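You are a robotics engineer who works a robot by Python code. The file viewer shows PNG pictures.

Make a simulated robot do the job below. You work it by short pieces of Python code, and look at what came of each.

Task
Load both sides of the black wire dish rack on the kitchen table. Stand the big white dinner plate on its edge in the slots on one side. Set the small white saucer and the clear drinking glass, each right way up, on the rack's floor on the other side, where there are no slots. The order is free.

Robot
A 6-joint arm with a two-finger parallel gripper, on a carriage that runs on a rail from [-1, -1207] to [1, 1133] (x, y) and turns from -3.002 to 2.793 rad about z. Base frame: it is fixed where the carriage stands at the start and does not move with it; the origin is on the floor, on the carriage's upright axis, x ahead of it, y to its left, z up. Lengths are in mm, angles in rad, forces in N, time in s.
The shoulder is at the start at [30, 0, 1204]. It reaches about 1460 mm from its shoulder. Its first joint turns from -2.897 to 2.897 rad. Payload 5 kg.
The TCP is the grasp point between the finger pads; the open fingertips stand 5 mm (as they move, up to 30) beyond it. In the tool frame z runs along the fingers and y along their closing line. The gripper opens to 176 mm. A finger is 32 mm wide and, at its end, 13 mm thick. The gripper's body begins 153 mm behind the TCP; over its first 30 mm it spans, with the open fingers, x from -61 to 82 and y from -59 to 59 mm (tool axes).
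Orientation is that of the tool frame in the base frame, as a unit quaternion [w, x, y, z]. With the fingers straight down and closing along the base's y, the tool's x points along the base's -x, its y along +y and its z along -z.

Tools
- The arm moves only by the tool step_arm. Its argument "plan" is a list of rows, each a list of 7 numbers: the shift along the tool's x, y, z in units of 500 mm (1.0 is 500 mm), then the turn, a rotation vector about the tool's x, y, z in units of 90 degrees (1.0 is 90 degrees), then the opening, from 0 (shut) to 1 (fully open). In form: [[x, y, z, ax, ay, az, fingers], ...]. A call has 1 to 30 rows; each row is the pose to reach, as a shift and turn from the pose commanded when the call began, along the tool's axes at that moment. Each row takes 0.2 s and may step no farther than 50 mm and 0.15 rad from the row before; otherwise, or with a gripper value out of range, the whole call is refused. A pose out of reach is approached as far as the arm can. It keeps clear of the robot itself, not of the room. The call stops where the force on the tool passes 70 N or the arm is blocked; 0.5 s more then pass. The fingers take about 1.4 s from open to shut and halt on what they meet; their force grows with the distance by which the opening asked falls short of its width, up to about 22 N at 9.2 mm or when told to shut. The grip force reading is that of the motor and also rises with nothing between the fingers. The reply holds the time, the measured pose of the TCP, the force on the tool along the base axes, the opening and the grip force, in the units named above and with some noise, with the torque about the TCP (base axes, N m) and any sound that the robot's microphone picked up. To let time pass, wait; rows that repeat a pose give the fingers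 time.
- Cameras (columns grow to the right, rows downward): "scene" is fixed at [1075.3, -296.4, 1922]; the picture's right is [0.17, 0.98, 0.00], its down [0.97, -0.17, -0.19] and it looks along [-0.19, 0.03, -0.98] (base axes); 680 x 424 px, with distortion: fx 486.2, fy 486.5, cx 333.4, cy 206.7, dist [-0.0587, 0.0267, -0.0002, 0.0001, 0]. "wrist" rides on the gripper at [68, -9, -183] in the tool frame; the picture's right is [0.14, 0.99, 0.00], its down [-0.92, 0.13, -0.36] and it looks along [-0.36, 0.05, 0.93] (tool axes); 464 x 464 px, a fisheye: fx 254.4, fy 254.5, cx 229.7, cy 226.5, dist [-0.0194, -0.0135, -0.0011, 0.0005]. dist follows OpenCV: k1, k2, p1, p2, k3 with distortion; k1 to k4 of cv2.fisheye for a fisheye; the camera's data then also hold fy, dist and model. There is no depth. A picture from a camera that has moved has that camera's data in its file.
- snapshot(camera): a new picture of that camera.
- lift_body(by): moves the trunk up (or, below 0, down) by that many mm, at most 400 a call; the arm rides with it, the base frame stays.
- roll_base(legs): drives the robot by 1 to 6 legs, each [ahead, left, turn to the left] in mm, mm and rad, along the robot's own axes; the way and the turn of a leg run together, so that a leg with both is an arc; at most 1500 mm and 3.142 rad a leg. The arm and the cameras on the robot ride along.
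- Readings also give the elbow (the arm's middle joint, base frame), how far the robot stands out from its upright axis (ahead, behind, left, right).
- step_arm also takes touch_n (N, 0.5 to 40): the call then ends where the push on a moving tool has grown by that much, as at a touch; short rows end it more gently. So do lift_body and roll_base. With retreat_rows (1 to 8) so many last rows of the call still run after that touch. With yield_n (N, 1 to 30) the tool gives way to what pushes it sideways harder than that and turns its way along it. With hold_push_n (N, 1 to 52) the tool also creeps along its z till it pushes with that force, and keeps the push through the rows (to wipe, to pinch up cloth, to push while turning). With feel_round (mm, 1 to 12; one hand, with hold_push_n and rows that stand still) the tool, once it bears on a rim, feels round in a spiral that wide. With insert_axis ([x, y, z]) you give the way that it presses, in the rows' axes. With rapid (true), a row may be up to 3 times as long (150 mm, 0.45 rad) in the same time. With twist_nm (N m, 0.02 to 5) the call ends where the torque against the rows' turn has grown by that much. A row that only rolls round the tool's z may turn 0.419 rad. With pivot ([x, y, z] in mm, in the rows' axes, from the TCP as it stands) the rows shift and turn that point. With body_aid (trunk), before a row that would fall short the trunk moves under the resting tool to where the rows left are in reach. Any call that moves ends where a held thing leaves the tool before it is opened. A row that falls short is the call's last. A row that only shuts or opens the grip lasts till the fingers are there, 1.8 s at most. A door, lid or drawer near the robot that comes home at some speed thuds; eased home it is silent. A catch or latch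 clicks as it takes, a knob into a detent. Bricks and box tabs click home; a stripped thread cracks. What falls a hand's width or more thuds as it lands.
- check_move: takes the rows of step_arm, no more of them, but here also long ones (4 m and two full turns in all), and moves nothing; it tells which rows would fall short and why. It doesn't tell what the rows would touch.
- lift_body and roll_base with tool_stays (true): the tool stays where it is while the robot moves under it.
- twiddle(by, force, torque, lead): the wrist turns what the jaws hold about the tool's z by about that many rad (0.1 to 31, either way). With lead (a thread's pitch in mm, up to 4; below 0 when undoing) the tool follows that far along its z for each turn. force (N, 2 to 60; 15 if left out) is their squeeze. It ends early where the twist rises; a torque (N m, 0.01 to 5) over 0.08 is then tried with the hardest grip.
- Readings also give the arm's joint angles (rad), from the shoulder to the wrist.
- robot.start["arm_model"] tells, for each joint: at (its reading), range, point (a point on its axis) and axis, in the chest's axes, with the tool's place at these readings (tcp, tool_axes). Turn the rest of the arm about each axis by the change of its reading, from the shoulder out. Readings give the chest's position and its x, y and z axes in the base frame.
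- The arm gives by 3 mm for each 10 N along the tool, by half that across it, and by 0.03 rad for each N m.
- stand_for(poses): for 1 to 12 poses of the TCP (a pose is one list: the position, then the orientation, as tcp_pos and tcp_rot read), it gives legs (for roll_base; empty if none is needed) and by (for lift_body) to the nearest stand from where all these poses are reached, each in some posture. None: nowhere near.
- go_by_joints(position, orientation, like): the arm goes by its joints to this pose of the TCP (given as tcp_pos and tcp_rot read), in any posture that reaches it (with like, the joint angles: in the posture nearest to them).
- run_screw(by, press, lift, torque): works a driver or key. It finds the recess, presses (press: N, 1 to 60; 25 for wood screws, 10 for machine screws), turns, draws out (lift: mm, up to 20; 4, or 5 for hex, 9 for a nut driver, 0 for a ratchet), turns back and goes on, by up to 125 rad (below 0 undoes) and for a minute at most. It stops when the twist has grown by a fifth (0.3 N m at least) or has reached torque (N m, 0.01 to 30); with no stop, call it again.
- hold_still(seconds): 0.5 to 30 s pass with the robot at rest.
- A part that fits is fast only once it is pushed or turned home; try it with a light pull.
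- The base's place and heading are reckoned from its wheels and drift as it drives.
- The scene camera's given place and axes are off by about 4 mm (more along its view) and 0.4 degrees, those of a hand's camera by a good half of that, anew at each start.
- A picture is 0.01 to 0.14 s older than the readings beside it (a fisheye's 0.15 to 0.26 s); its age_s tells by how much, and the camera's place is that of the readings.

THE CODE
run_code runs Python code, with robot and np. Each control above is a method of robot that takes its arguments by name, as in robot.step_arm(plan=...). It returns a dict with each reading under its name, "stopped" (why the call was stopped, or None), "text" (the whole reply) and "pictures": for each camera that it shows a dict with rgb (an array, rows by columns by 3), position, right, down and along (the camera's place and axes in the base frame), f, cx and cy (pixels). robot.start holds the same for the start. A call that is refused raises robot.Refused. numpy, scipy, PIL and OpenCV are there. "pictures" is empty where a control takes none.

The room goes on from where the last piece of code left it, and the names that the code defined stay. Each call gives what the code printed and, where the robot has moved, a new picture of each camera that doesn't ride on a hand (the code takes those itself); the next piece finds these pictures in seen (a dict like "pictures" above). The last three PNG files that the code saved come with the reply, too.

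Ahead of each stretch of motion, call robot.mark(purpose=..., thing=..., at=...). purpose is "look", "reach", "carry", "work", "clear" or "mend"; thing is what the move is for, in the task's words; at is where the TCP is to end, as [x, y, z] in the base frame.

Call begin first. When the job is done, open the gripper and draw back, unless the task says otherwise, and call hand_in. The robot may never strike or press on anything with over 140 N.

Request:
begin()

```text
The code runs in /workdir/runs/start0.
time_s: 0.0
tcp_pos: [557.7, -668.6, 1001.1]
tcp_rot: [0.0, 0.0, 1.0, 0.0]
contact_force: [-0.4, -0.3, 0.3]
moment: [0.0, -0.01, -0.01]
opening: 175.8
grip_force: 0.0
joint angles: [0.902, 0.777, 0.0, 1.58, 0.0, 0.785, -0.902]
elbow: [332.0, -381.9, 1636.8]
trunk travel left (down, up): [-171.0, 179.0]
robot x, y, heading: [-1.6, 0.2, -0.001]
stands out: [629.0, 247.0, 1363.0, 1438.0]
chest position: [0.2, -0.3, 1204.6]
chest axes: [[1.0, 0.0, 0.0], [0.0, 1.0, 0.0], [0.0, 0.0, 1.0]]
at 0 s; pictures: scene
```

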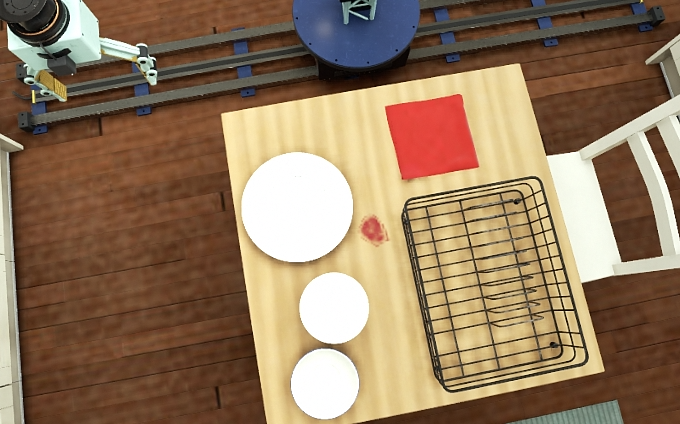

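```python
import numpy as np, cv2, json
from PIL import Image
s=robot.start
for k,v in s.items():
    if k not in('pictures','text'): print(k,v)
p=s['pictures']['scene']
print({k:v for k,v in p.items() if k!='rgb'})
Image.fromarray(p['rgb']).resize((2040,1272),Image.LANCZOS).save('scene0.png')
w=robot.snapshot(camera='wrist')
print(w['text'])
pw=w['pictures']['wrist']
print({k:v for k,v in pw.items() if k!='rgb'})
Image.fromarray(pw['rgb']).resize((928,928),Image.LANCZOS).save('wrist0.png')
```

```text
stopped None
time_s 0.0
tcp_pos [557.7, -668.6, 1001.1]
tcp_rot [0.0, 0.0, 1.0, 0.0]
contact_force [-0.4, -0.3, 0.3]
moment [0.0, -0.01, -0.01]
opening 175.8
grip_force 0.0
joint angles [0.902, 0.777, 0.0, 1.58, 0.0, 0.785, -0.902]
elbow [332.0, -381.9, 1636.8]
trunk travel left (down, up) [-171.0, 179.0]
robot x, y, heading [-1.6, 0.2, -0.001]
stands out [629.0, 247.0, 1363.0, 1438.0]
chest position [0.2, -0.3, 1204.6]
chest axes [[1.0, 0.0, 0.0], [0.0, 1.0, 0.0], [0.0, 0.0, 1.0]]
arm_model {'at': [0.90199, 0.77667, 0.0, 1.57952, 0.0, 0.7854, -0.90199], 'range': [[-2.86234, 2.86234], [-1.46608, 2.05949], [0.0, 0.0], [0.03491, 2.56563], [-2.86234, 2.86234], [-2.00713, 2.00713], [-3.00197, 3.00197]], 'point': [[30.0, 0.0, -178.0], [30.0, 0.0, 0.0], [114.7, -107.2, 139.0], [332.3, -382.4, 431.8], [418.0, -490.8, 357.2], [558.3, -668.3, 131.0], [558.3, -668.3, 61.0]], 'axis': [[0.0, 0.0, -1.0], [0.7845, 0.6201, 0.0], [0.0, 0.0, 0.0], [0.7845, 0.6201, 0.0], [0.4385, -0.5547, -0.7071], [0.7845, 0.6201, 0.0], [0.0, -0.0001, -1.0]], 'slides': [False, False, False, False, False, False, False], 'tcp': [558.3, -668.3, -202.0], 'tool_axes': [[-1.0, 0.0, 0.0], [0.0, 1.0, -0.0001], [0.0, -0.0001, -1.0]]}
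{'position': array([1075.3, -296.4, 1922. ]), 'right': array([0.1748, 0.9846, 0.    ]), 'down': array([ 0.9661, -0.1716, -0.1928]), 'along': array([-0.1899,  0.0337, -0.9812]), 'f': 486.2, 'cx': 333.4, 'cy': 206.7, 'fy': 486.5, 'dist': array([-0.0587,  0.0267, -0.0002,  0.0001,  0.    ]), 'model': 'radial', 'age_s': 0.078}
taken
{'position': array([ 491.9, -678.5, 1184.6]), 'right': array([-0.1377,  0.9905, -0.0013]), 'down': array([0.9233, 0.1289, 0.3619]), 'along': array([ 0.3586,  0.0487, -0.9322]), 'f': 254.4, 'cx': 229.7, 'cy': 226.5, 'fy': 254.5, 'dist': array([-0.0194, -0.0135, -0.0011,  0.0005]), 'model': 'fisheye', 'age_s': 0.236}
at 0 s; pictures: wrist0.png
```

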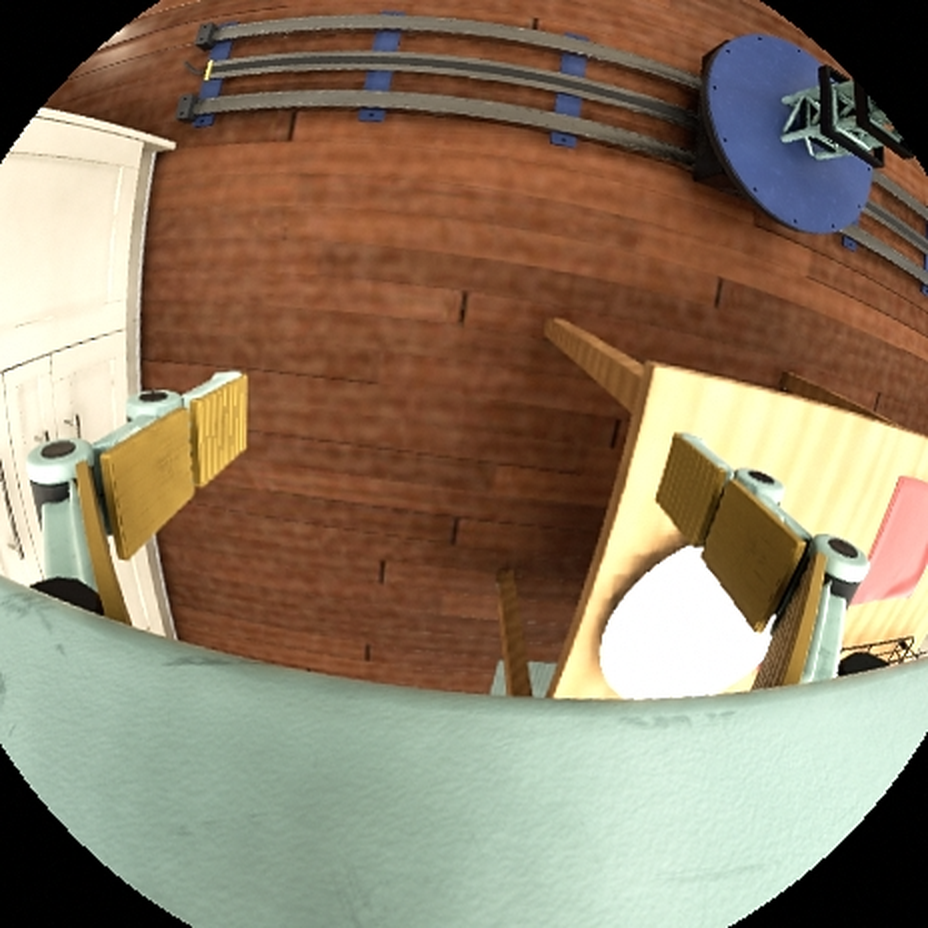

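View /workdir/runs/start0/scene0.png

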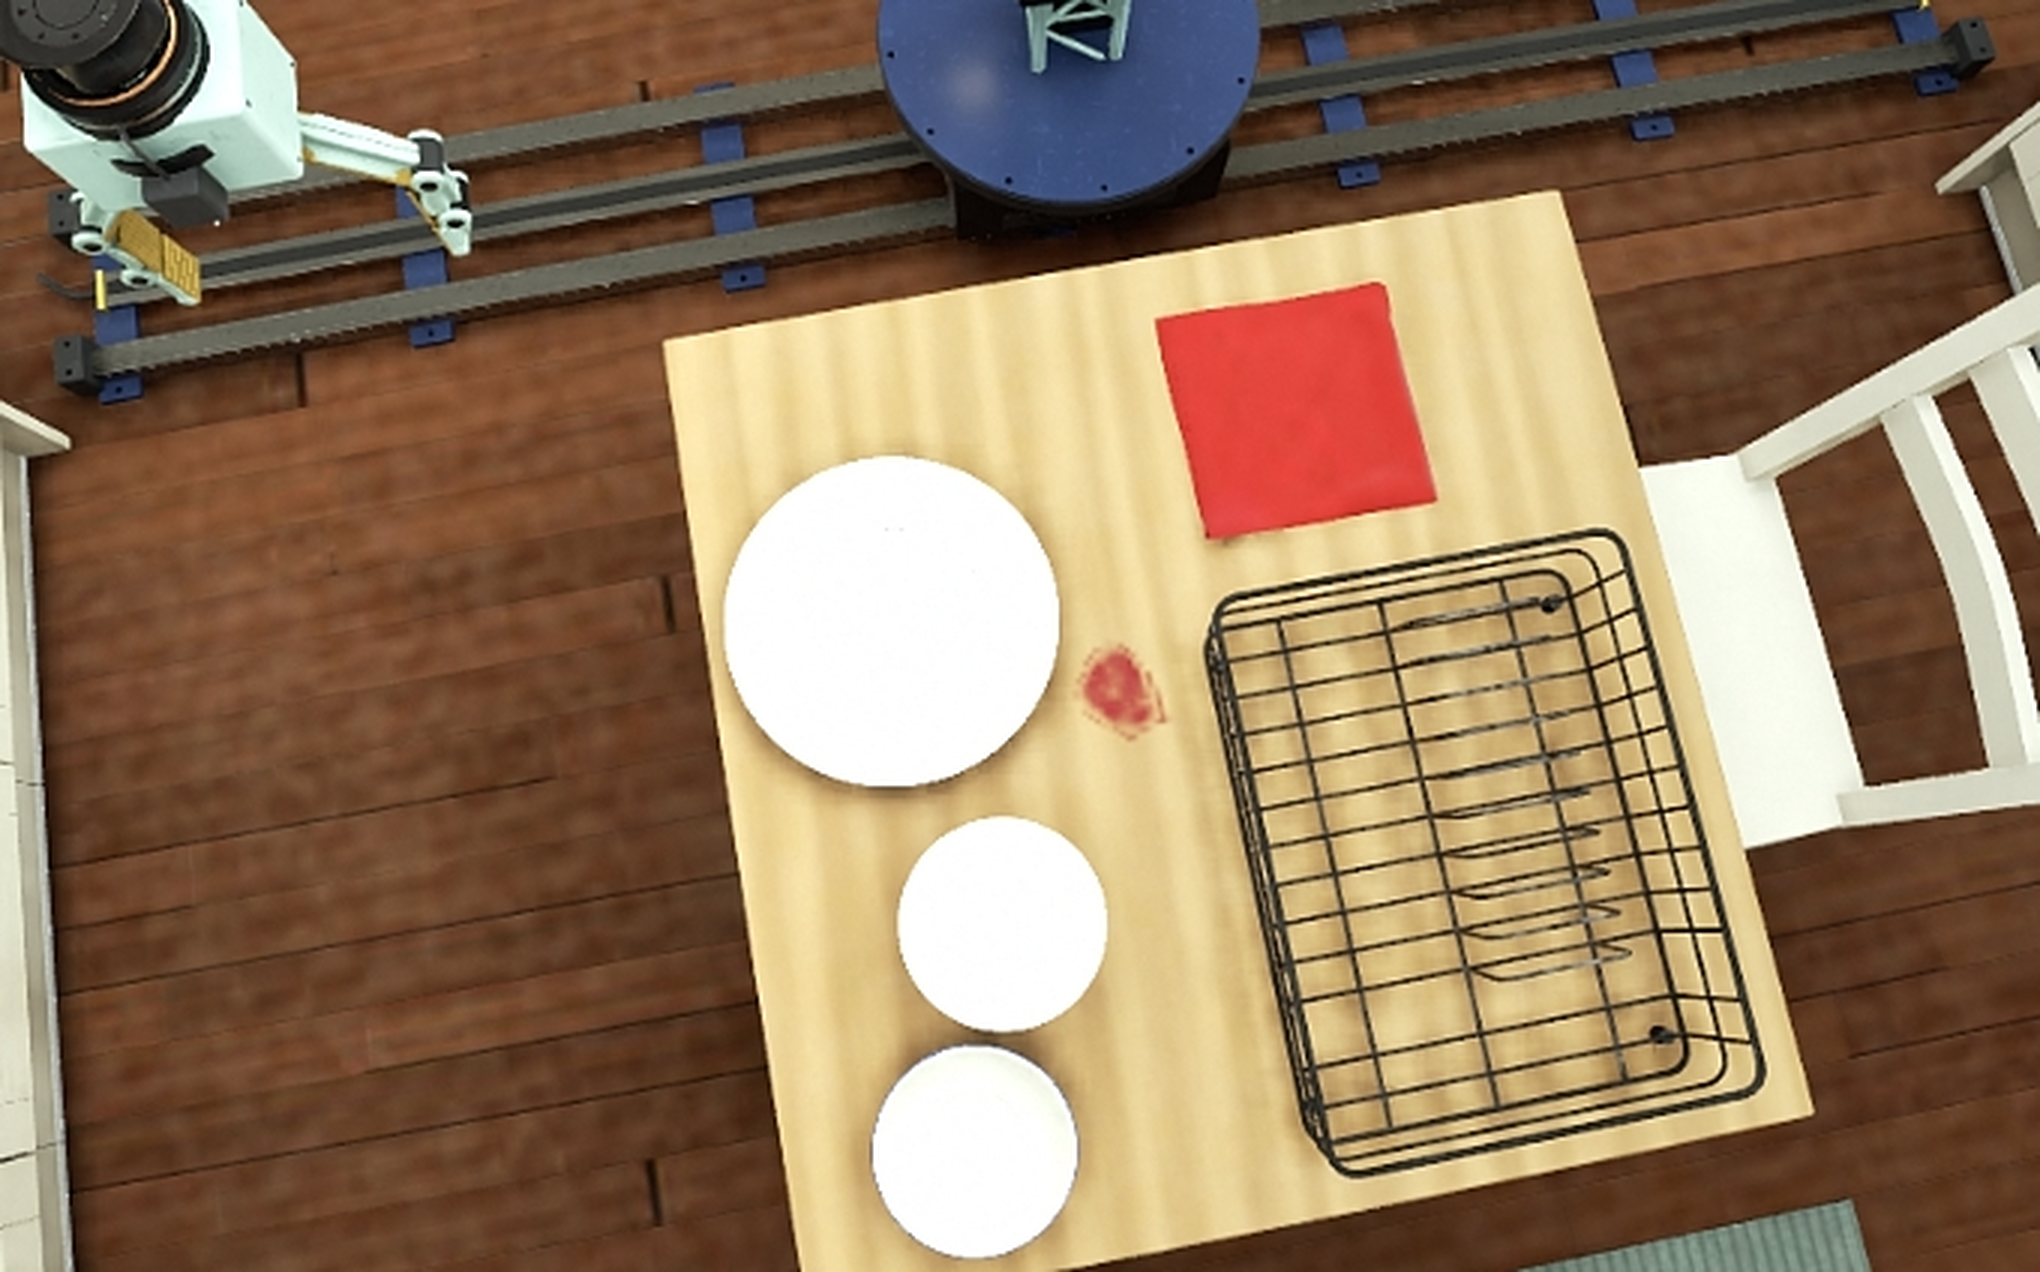

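```python
def avg(cam,n=8):
    ims=[];
    for i in range(n):
        p=robot.snapshot(camera=cam)['pictures'][cam]; ims.append(p['rgb'].astype(float))
    q=dict(p); q['rgb']=np.mean(ims,0); return q
S0=avg('scene',12)
im=S0['rgb']
def crop(im,x0,y0,x1,y1,s=5,lo=0,hi=255,g=1):
    c=np.clip((im[y0:y1,x0:x1]-lo)/(hi-lo),0,1)**g*255
    return cv2.resize(c.astype(np.uint8),None,fx=s,fy=s,interpolation=cv2.INTER_CUBIC)
Image.fromarray(crop(im,220,130,400,424,4,lo=225)).save('a.png')
Image.fromarray(crop(im,390,160,610,410,6)).save('b.png')
W0=avg('wrist',8)
Image.fromarray(crop(W0['rgb'],260,160,464,370,6)).save('c.png')
```

```text
at 0 s; pictures: a.png, b.png, c.png
```

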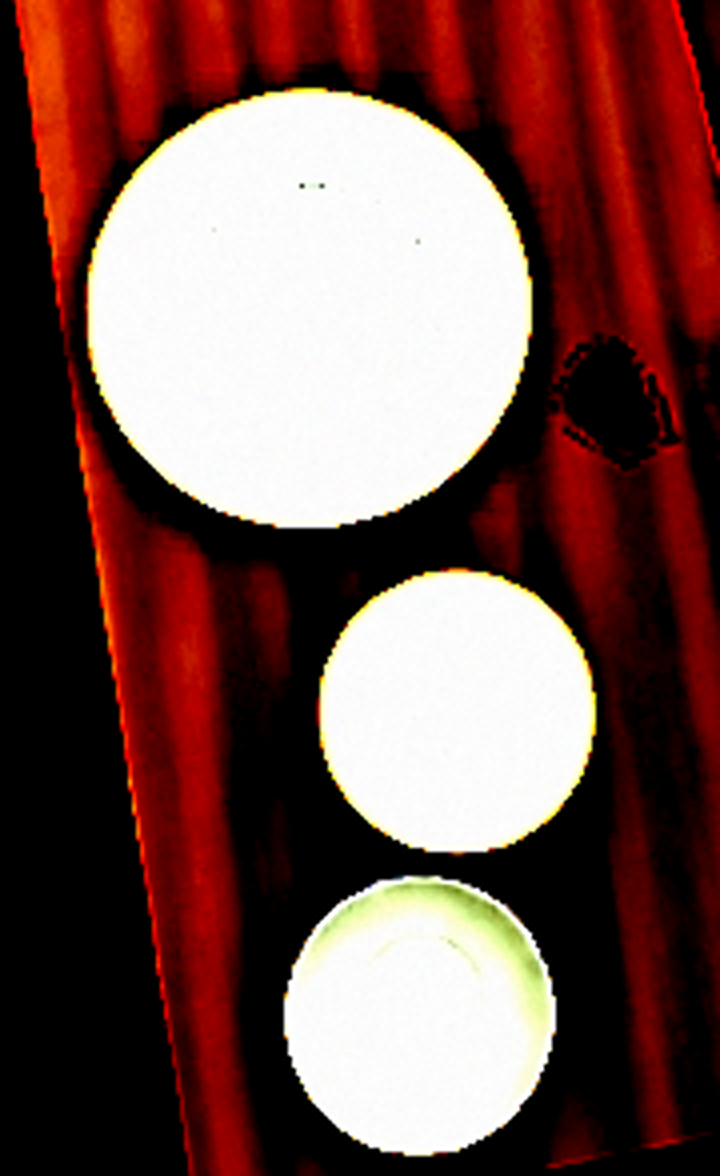

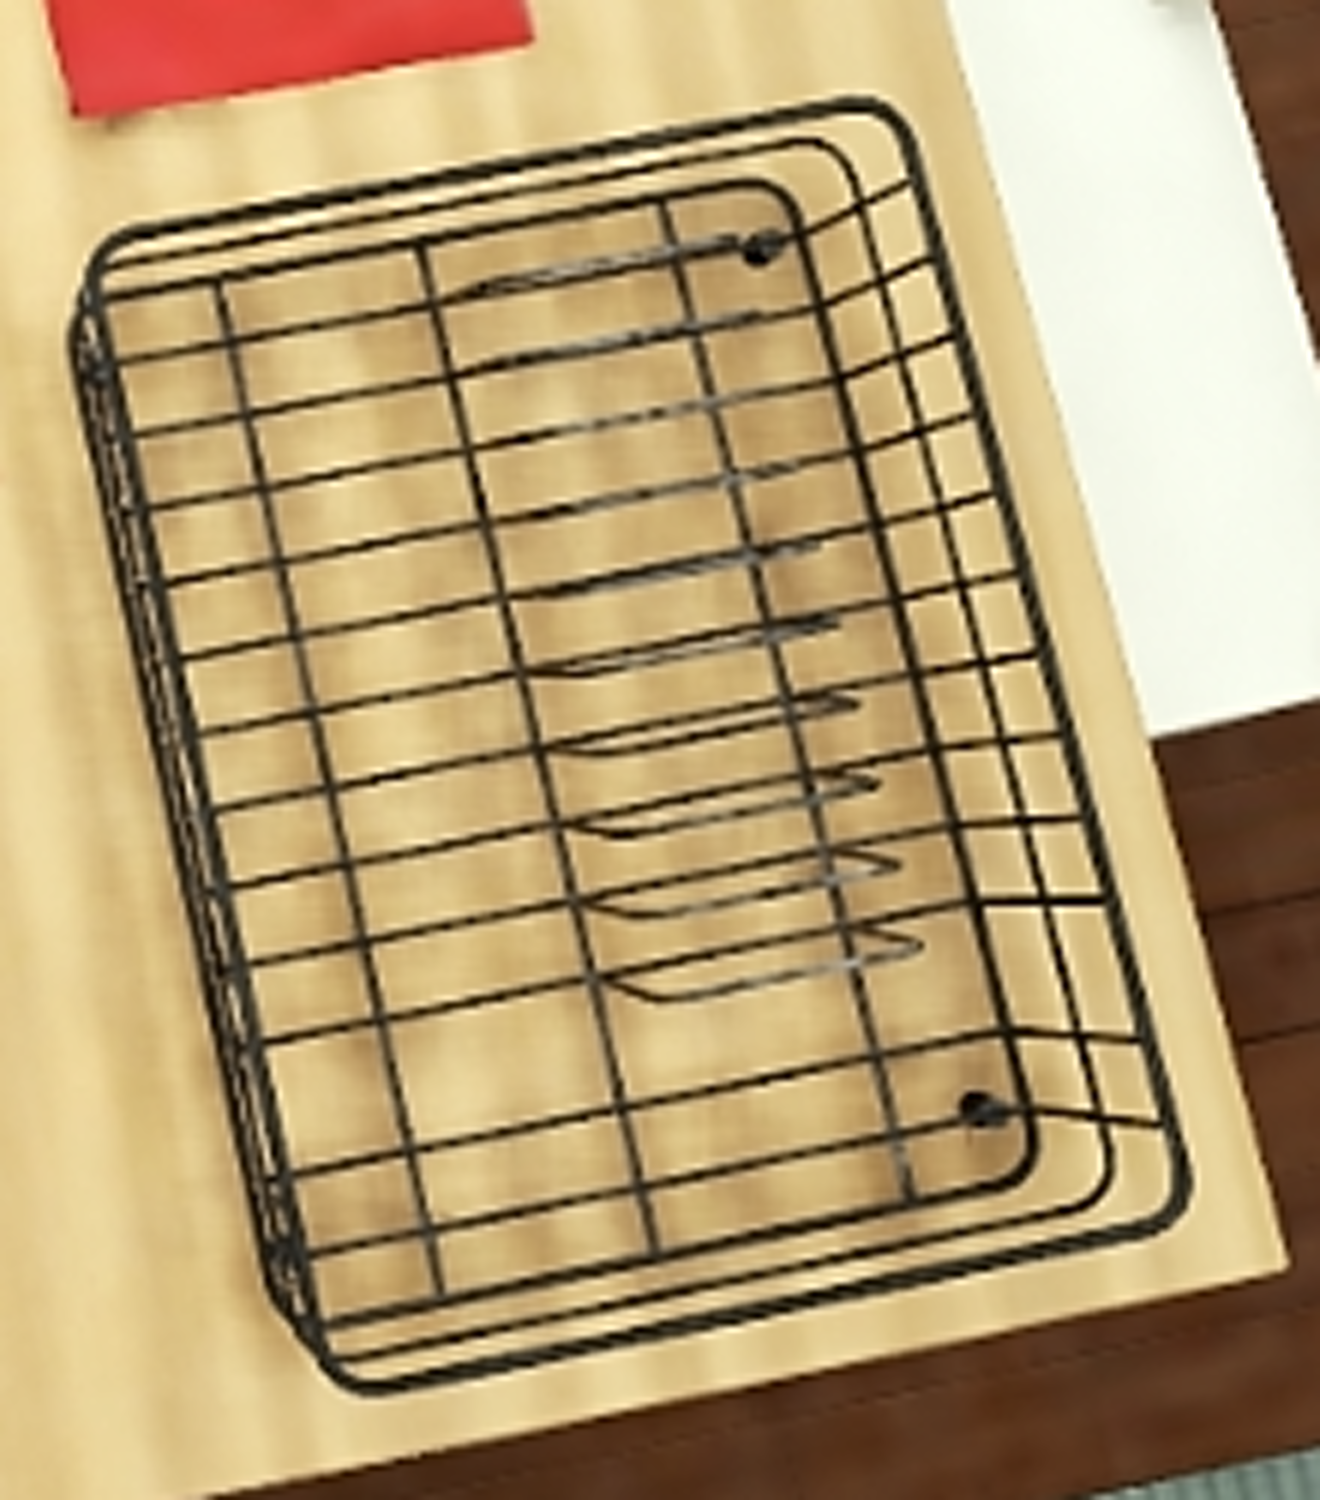

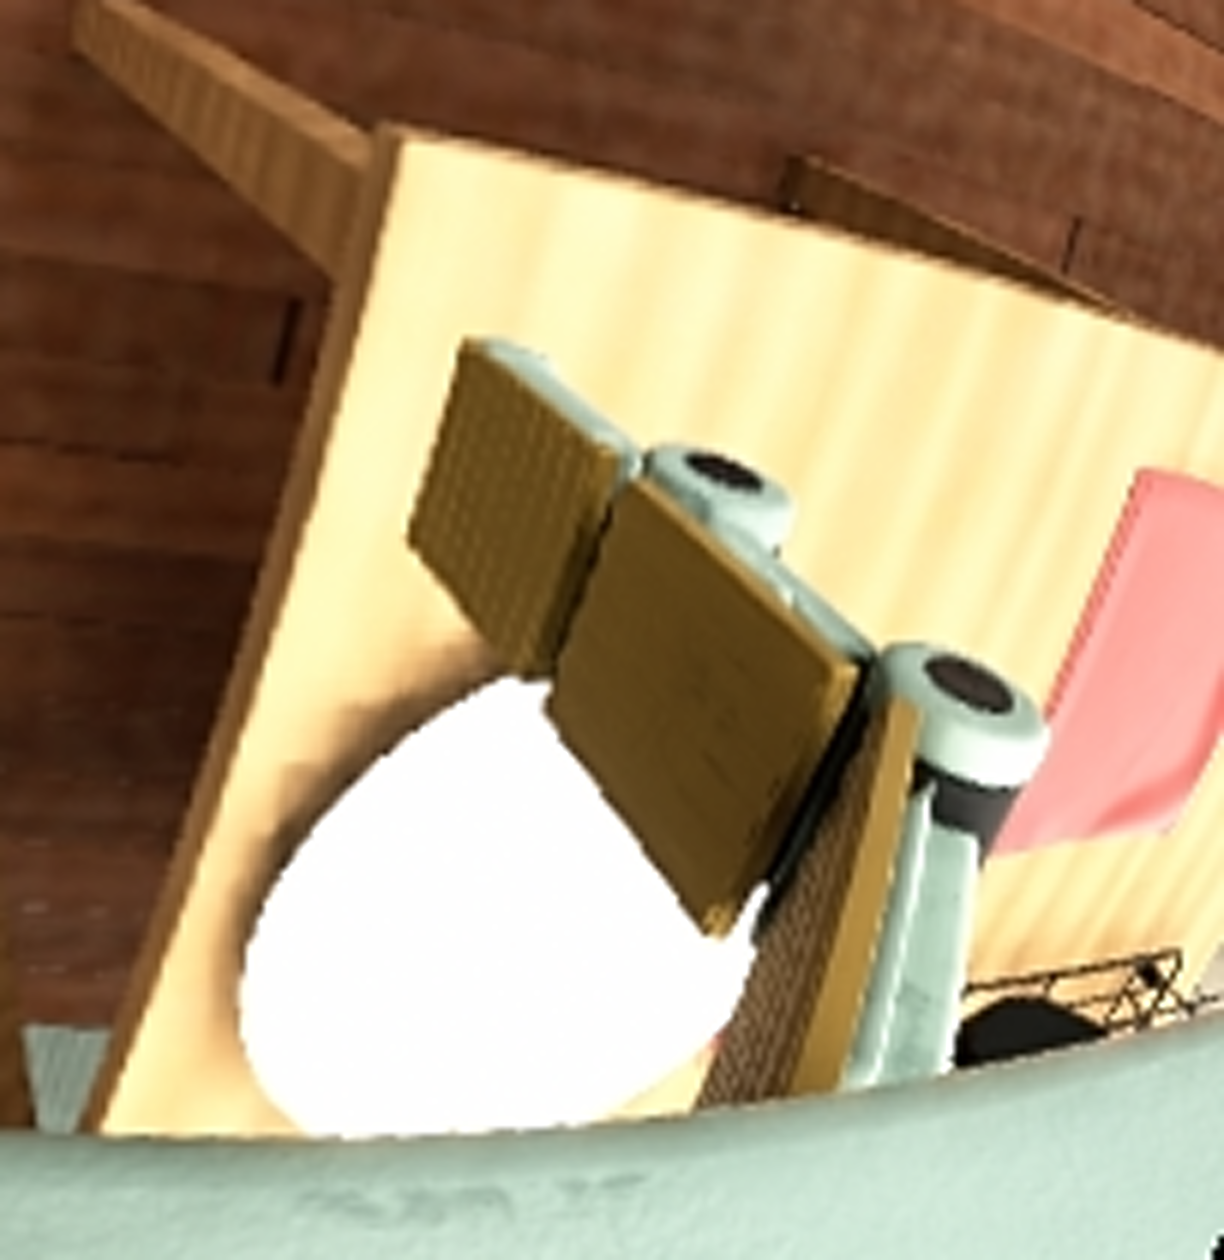

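```python
from scipy.spatial.transform import Rotation as Rot
def Kof(p): return np.array([[p['f'],0,p['cx']],[0,p['fy'],p['cy']],[0,0,1.]])
def Rof(p):
    M=np.array([p['right'],p['down'],p['along']]).T
    u,_,vt=np.linalg.svd(M); return u@vt
def ray(p,uv):
    uv=np.array(uv,float).reshape(-1,1,2)
    if p['model']=='fisheye': n=cv2.fisheye.undistortPoints(uv,Kof(p),np.array(p['dist'],float))
    else: n=cv2.undistortPoints(uv,Kof(p),np.array(p['dist'],float))
    n=n.reshape(-1,2); d=np.c_[n,np.ones(len(n))]@Rof(p).T
    return d/np.linalg.norm(d,axis=1,keepdims=True)
def onz(p,uv,z):
    d=ray(p,uv); o=np.array(p['position']); return o+d*((z-o[2])/d[:,2])[:,None]
def proj(p,X):
    X=np.array(X,float).reshape(-1,3); c=(X-np.array(p['position']))@Rof(p)
    if p['model']=='fisheye':
        r=np.hypot(c[:,0],c[:,1]); th=np.arctan2(r,c[:,2]); k=p['dist']
        td=th*(1+k[0]*th**2+k[1]*th**4+k[2]*th**6+k[3]*th**8)
        s=td/np.maximum(r,1e-9)
        return np.c_[p['cx']+p['f']*c[:,0]*s,p['cy']+p['fy']*c[:,1]*s]
    uv,_=cv2.projectPoints(c,np.zeros(3),np.zeros(3),Kof(p),np.array(p['dist'],float)); return uv.reshape(-1,2)
def tri(obs):
    A=np.zeros((3,3));b=np.zeros(3)
    for p,uv in obs:
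        d=ray(p,uv)[0]; M=np.eye(3)-np.outer(d,d); A+=M; b+=M@np.array(p['position'])
    X=np.linalg.solve(A,b)
    return X,[np.round(proj(p,X)[0]-uv,1) for p,uv in obs]
np.set_printoptions(precision=1,suppress=True)
print(tri([(S0,(221.0,113.3)),(W0,(260+403/6-.5,160+138/6-.5))]))
for z in (740,750,760):
    print(z,onz(S0,[(221,113.3),(519.5,63.3),(604.3,370.5),(267,423)],z))
from scipy import ndimage as ndi
m=(S0['rgb'].min(2)>215)
lab,n=ndi.label(m)
def fitc(P):
    A=np.c_[2*P[:,0],2*P[:,1],np.ones(len(P))]; s=np.linalg.lstsq(A,(P[:,:2]**2).sum(1),rcond=None)[0]
    r=np.sqrt(s[2]+s[0]**2+s[1]**2); return s[:2],r,np.std(np.hypot(P[:,0]-s[0],P[:,1]-s[1]))
from skimage import measure
```

```text
(array([ 552.9, -494.9,  747.5]), [array([ 1. , -1.5]), array([-2.1,  1.3])])
740 [[ 553.3 -499.2  740. ]
 [ 550.1  300.5  740. ]
 [1348.2  307.1  740. ]
 [1319.6 -495.2  740. ]]
750 [[ 557.7 -497.5  750. ]
 [ 554.6  295.4  750. ]
 [1345.9  302.   750. ]
 [1317.5 -493.5  750. ]]
760 [[ 562.1 -495.8  760. ]
 [ 559.   290.4  760. ]
 [1343.6  296.9  760. ]
 [1315.4 -491.8  760. ]]
Traceback (most recent call last):
  File "code3", line 39, in <module>
    from skimage import measure
ModuleNotFoundError: No module named 'skimage'
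at 0 s; pictures: none, as the robot has not moved
```

```python
def edgepts(im,c,r0,r1,n=90,ch=2,thr=None,angs=None):
    out=[]
    for a in (np.linspace(0,2*np.pi,n,endpoint=False) if angs is None else angs):
        rs=np.arange(r0,r1,0.1); x=c[0]+rs*np.cos(a); y=c[1]+rs*np.sin(a)
        v=ndi.map_coordinates(im[:,:,ch],[y,x],order=1,mode='nearest')
        t=thr if thr else (v[:5].mean()+v.min())/2
        i=np.argmax(v<t)
        if i>0: out.append((x[i],y[i]))
    return np.array(out)
E={}
for nm,c,r in (('plate',(297,207),55),('saucer',(334,307.5),35),('bowl',(325,383.5),34.5)):
    e=edgepts(S0['rgb'],c,r-4,r+4,thr=185); E[nm]=e
    for z in (760,770,780,810):
        print(nm,z,fitc(onz(S0,e,z)))
def ortho(p,z,x0,x1,y0,y1,s=1.5):
    xs=np.arange(x0,x1,1/s); ys=np.arange(y0,y1,1/s)
    X,Y=np.meshgrid(xs,ys,indexing='ij')
    uv=proj(p,np.c_[X.ravel(),Y.ravel(),np.full(X.size,z)]).reshape(X.shape+(2,)).astype(np.float32)
    return cv2.remap(p['rgb'].astype(np.float32),uv[...,0],uv[...,1],cv2.INTER_CUBIC)
o=ortho(S0,748,530,1370,-520,320)
Image.fromarray(np.clip(o,0,255).astype(np.uint8)).save('a.png')
g=o.mean(2); d=g-cv2.GaussianBlur(g,(0,0),sigmaX=0.1,sigmaY=12)
Image.fromarray(np.clip(128+d*12,0,255).astype(np.uint8)).save('b.png')
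```

```text
plate 760 (array([ 831.7, -344.3]), np.float64(136.79592871159159), np.float64(0.3897253064549098))
plate 770 (array([ 833.8, -343.9]), np.float64(135.61868319772506), np.float64(0.3863713881549571))
plate 780 (array([ 835.9, -343.5]), np.float64(134.44143768385305), np.float64(0.38301746985500235))
plate 810 (array([ 842.2, -342.2]), np.float64(130.90970114224456), np.float64(0.37295571495512814))
saucer 760 (array([1087. , -297.6]), np.float64(82.35111899468123), np.float64(0.31685738806534725))
saucer 770 (array([1086.9, -297.6]), np.float64(81.64241745428478), np.float64(0.31413056028509334))
saucer 780 (array([1086.8, -297.6]), np.float64(80.93371591387164), np.float64(0.3114037325048425))
saucer 810 (array([1086.5, -297.5]), np.float64(78.80761129267758), np.float64(0.3032232491640881))
bowl 760 (array([1251.9, -348.5]), np.float64(78.01425812017888), np.float64(0.3290297373956431))
bowl 770 (array([1250.4, -348. ]), np.float64(77.34287896250959), np.float64(0.32619815617881076))
bowl 780 (array([1248.9, -347.6]), np.float64(76.67149980486487), np.float64(0.32336657496197607))
bowl 810 (array([1244.3, -346.3]), np.float64(74.6573623318859), np.float64(0.3148718313114936))
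at 0 s; pictures: a.png, b.png
```

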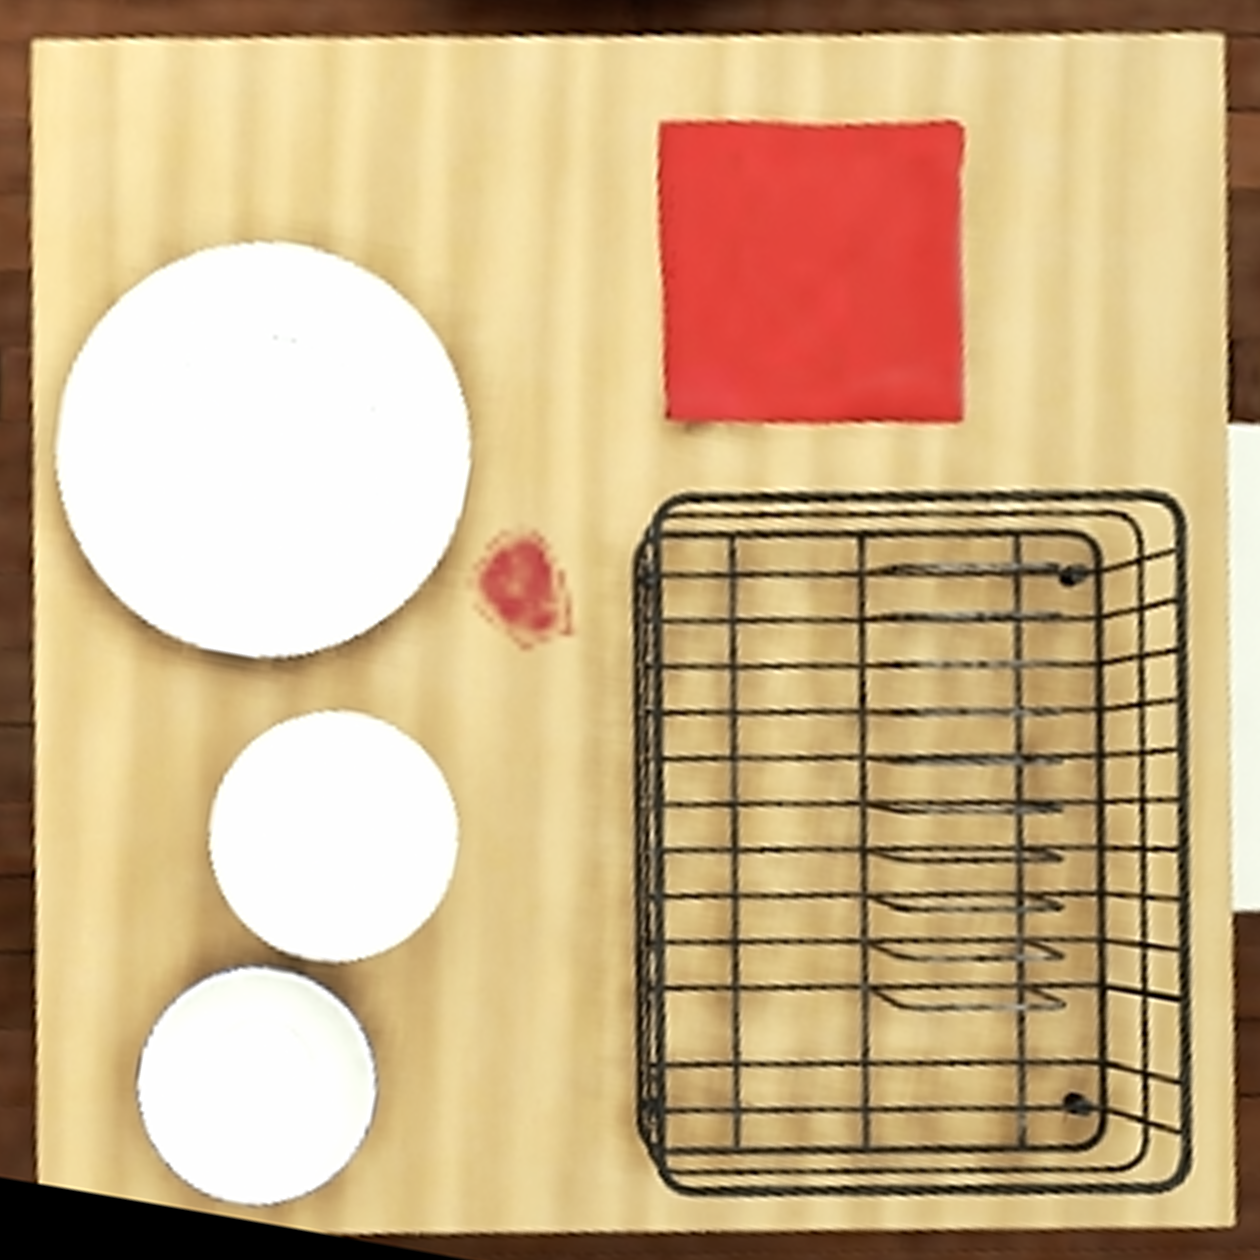

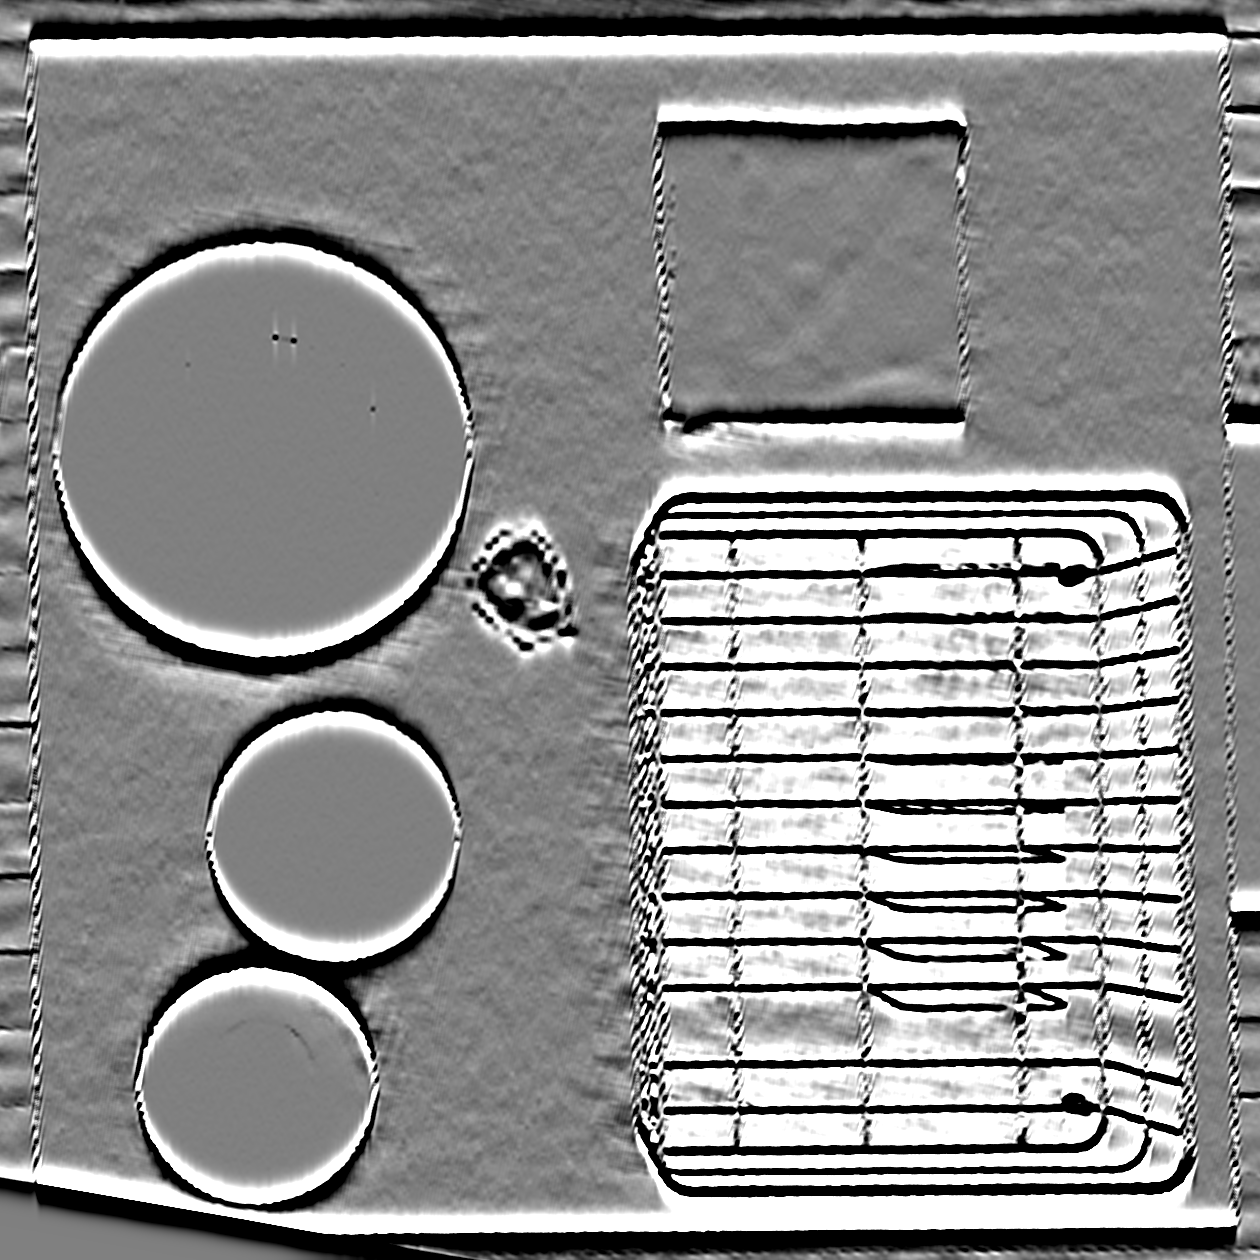

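```python
from scipy.spatial.transform import Slerp
from scipy.interpolate import CubicSpline, PchipInterpolator
def q2R(q): return Rot.from_quat([q[1],q[2],q[3],q[0]])
def R2q(R): x,y,z,w=R.as_quat(); return [w,x,y,z]
def Rzy(z,y):
    z=np.array(z,float); z/=np.linalg.norm(z); y=np.array(y,float); y-=z*(y@z); y/=np.linalg.norm(y)
    return Rot.from_matrix(np.array([np.cross(y,z),y,z]).T)
DOWN=q2R([0,0,1,0])
def yaw(deg): return Rot.from_euler('z',deg,degrees=True)*DOWN
C={'p':np.array(s['tcp_pos'],float),'R':q2R(s['tcp_rot']),'g':1.0}
def rows_of(poses):
    Ri=C['R'].inv()
    return [list(map(float,np.r_[Ri.apply(p-C['p'])/500,(Ri*R).as_rotvec()/(np.pi/2),np.clip(g,0,1)])) for p,R,g in poses]
def path(wps,v=40,w=0.12,ease=2.0):
    P=[C['p']]+[np.array(a[0],float) for a in wps]; Rs=[C['R']]+[a[1] for a in wps]; G=[C['g']]+[a[2] for a in wps]
    d=[max(np.linalg.norm(P[i+1]-P[i])/v,(Rs[i].inv()*Rs[i+1]).magnitude()/w,0.3) for i in range(len(wps))]
    t=np.r_[0,np.cumsum(d)]
    fp=PchipInterpolator(t,np.array(P)) if len(P)>2 else (lambda x: P[0]+np.multiply.outer(np.asarray(x)/t[-1],P[1]-P[0]))
    fr=Slerp(t,Rot.concatenate(Rs))
    tt=np.linspace(0,t[-1],600); pp=fp(tt); rr=fr(tt)
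    c=np.r_[0,np.cumsum(np.maximum(np.maximum(np.linalg.norm(np.diff(pp,axis=0),axis=1)/v,(rr[:-1].inv()*rr[1:]).magnitude()/w),1e-6))]
    n=max(2,int(np.ceil(c[-1])))
    while True:
        k=np.arange(n); sp=np.minimum(1,np.minimum((k+1)/(ease+1),(n-k)/(ease+1)))
        if sp.sum()>=c[-1]: break
        n+=1
    u=np.clip(np.interp(np.cumsum(sp)/sp.sum()*c[-1],c,tt),0,t[-1])
    return [(fp(x),fr(x),float(np.interp(x,t,G))) for x in u]
LAST={}
def brief(r):
    print({k:r.get(k) for k in('stopped','time_s','tcp_pos','tcp_rot','contact_force','moment','opening','grip_force','joint angles')})
    known=('time_s','tcp_','contact_force','moment','opening','grip_force','joint angles','elbow','trunk','robot x','stands out','chest')
    ex=[l for l in r['text'].split('\n') if not l.startswith(known)]
    if ex: print(ex)
def run(poses,**kw):
    for i in range(0,len(poses),30):
        ch=poses[i:i+30]
        r=robot.step_arm(plan=rows_of(ch),**kw); LAST['r']=r
        if r['stopped']:
            C.update(p=np.array(r['tcp_pos'],float),R=q2R(r['tcp_rot']),g=ch[-1][2]); break
        C.update(p=np.array(ch[-1][0]),R=ch[-1][1],g=ch[-1][2])
    brief(r); return r
def go(wps,v=40,w=0.12,ease=2.0,**kw): return run(path(wps,v,w,ease),**kw)
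def chk(wps): print(robot.check_move(plan=rows_of([(np.array(p,float),R,g) for p,R,g in wps]))['text'])
for X in ((834,-344,755),(834,-344,860),(1087,-298,860),(1245,-346,860)): print(X,proj(W0,X))
chk([((900,-400,1010),DOWN,1),((1087,-298,900),DOWN,1),((1245,-346,830),DOWN,1),((1200,-20,770),yaw(90),1)])
chk([((900,-400,1010),DOWN,1),((1200,-20,770),yaw(-90),1)])
```

```text
(834, -344, 755) [[347.9 311. ]]
(834, -344, 860) [[364.1 340.6]]
(1087, -298, 860) [[335.8 399.4]]
(1245, -346, 860) [[301.5 423.8]]
would fall short: row 3, 4 (row 3: the arm is stretched; short by 153.0 mm and 0.0 rad; no clear posture reaches the last pose from here; it does with the tool turned by [0.0, -0.524, 0.0] rad about the base axes; with body_aid the robot looks for a place from which the rows are in reach)
would fall short: row 2 (row 2: the arm is stretched; short by 91.0 mm and 0.262 rad; no clear posture reaches the last pose from here; it does with the tool turned by [0.0, -0.524, 0.0] rad about the base axes; with body_aid the robot looks for a place from which the rows are in reach)
at 0 s; pictures: scene
```

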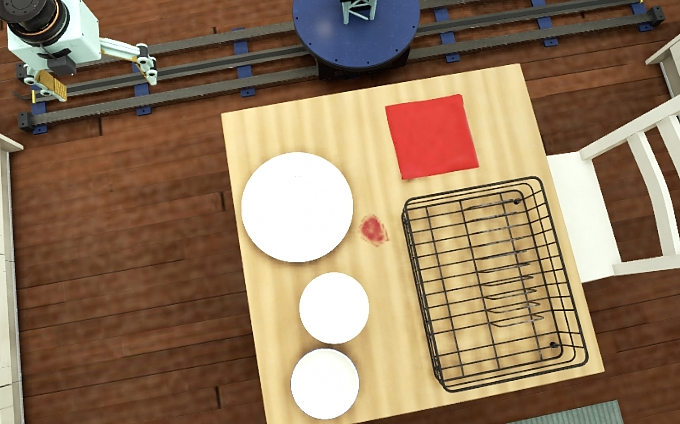

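```python
def tilt(deg,yw=0): return Rot.from_euler('z',yw,degrees=True)*Rot.from_euler('y',-deg,degrees=True)*DOWN
robot.mark(purpose='reach',thing='clear drinking glass',at=[900,-370,980])
r=go([((900,-370,980),tilt(20),1.0)],v=45)
W1=avg('wrist',8)
def save(p,n,s=2.5): Image.fromarray(crop(p['rgb'],0,0,p['rgb'].shape[1],p['rgb'].shape[0],s)).save(n)
save(W1,'a.png',3)
```

```text
{'stopped': None, 'time_s': 3.1, 'tcp_pos': [900.7, -369.4, 981.1], 'tcp_rot': [0.172, 0.002, 0.985, -0.002], 'contact_force': [-0.1, -0.3, -1.0], 'moment': [-0.09, -0.01, -0.04], 'opening': 175.8, 'grip_force': 0.0, 'joint angles': [0.452, 0.808, 0.0, 1.62, 0.365, 0.424, -0.761]}
["joints allow a turn about the tool's z of: [3.665, -2.269]"]
at 3 s; pictures: scene, a.png
```

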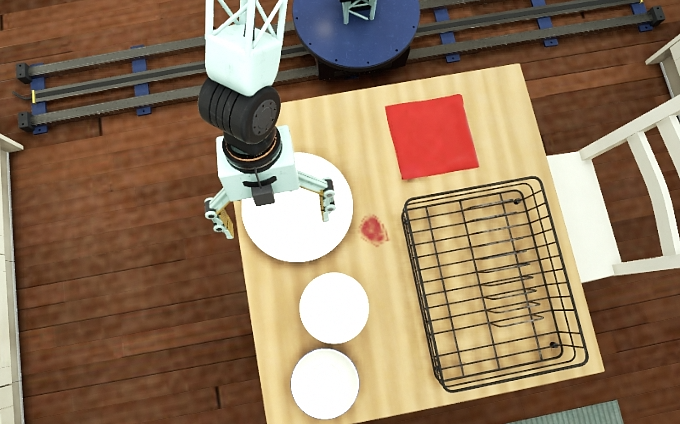

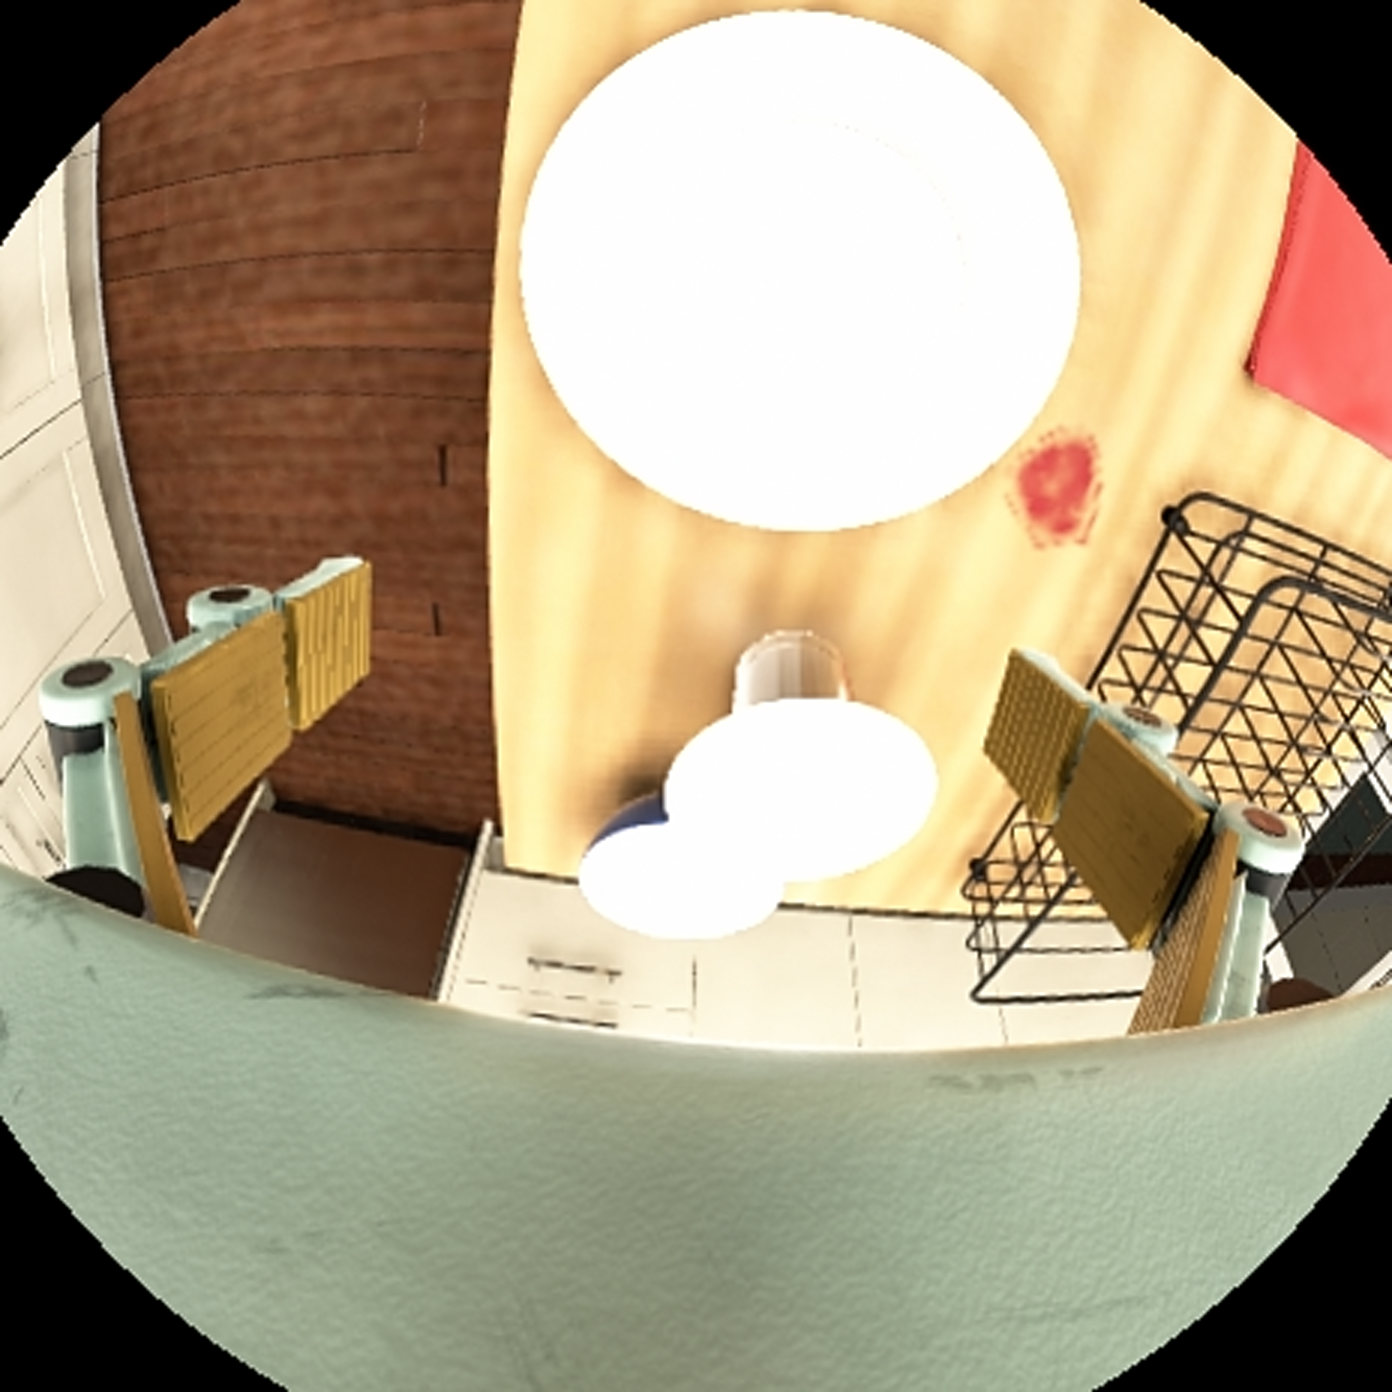

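```python
Image.fromarray(crop(W1['rgb'],180,190,330,325,9)).save('a.png')
Image.fromarray(crop(W1['rgb'],160,0,370,325,4,lo=235)).save('b.png')
Image.fromarray(crop(W1['rgb'],310,150,464,345,7)).save('c.png')
from scipy.optimize import least_squares
ep=edgepts(W1['rgb'],(266,90),70,100,thr=230,n=120)
es=edgepts(W1['rgb'],(267,262),20,55,thr=230,angs=np.radians(np.r_[np.arange(-175,-130,4),np.arange(-50,85,4)]))
eb=edgepts(W1['rgb'],(227,292),10,40,thr=240,angs=np.radians(np.arange(175,255,5)))
def fitcirc(obs,x0):
    def f(x): return np.concatenate([np.hypot(*(onz(p,e,x[2])[:,:2]-x[:2]).T)-x[3] for p,e in obs])
    r=least_squares(f,x0,loss='soft_l1'); return r.x,np.std(r.fun)
print('plate',fitcirc([(S0,E['plate']),(W1,ep)],[834,-344,770,135]))
print('saucer',fitcirc([(S0,E['saucer']),(W1,es)],[1087,-298,860,75]))
print('bowl',fitcirc([(S0,E['bowl']),(W1,eb)],[1245,-346,830,75]))
print(W1['position'])
```

```text
plate (array([ 834.3, -335.4,  779.6,  132.4]), np.float64(4.159522020660476))
saucer (array([1085.7, -296.9,  864.7,   75.1]), np.float64(2.445454833032303))
bowl (array([1242.5, -345.6,  821.9,   73.8]), np.float64(1.178997637923412))
[ 774.8 -378.4 1130.8]
at 3 s; pictures: a.png, b.png, c.png
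```

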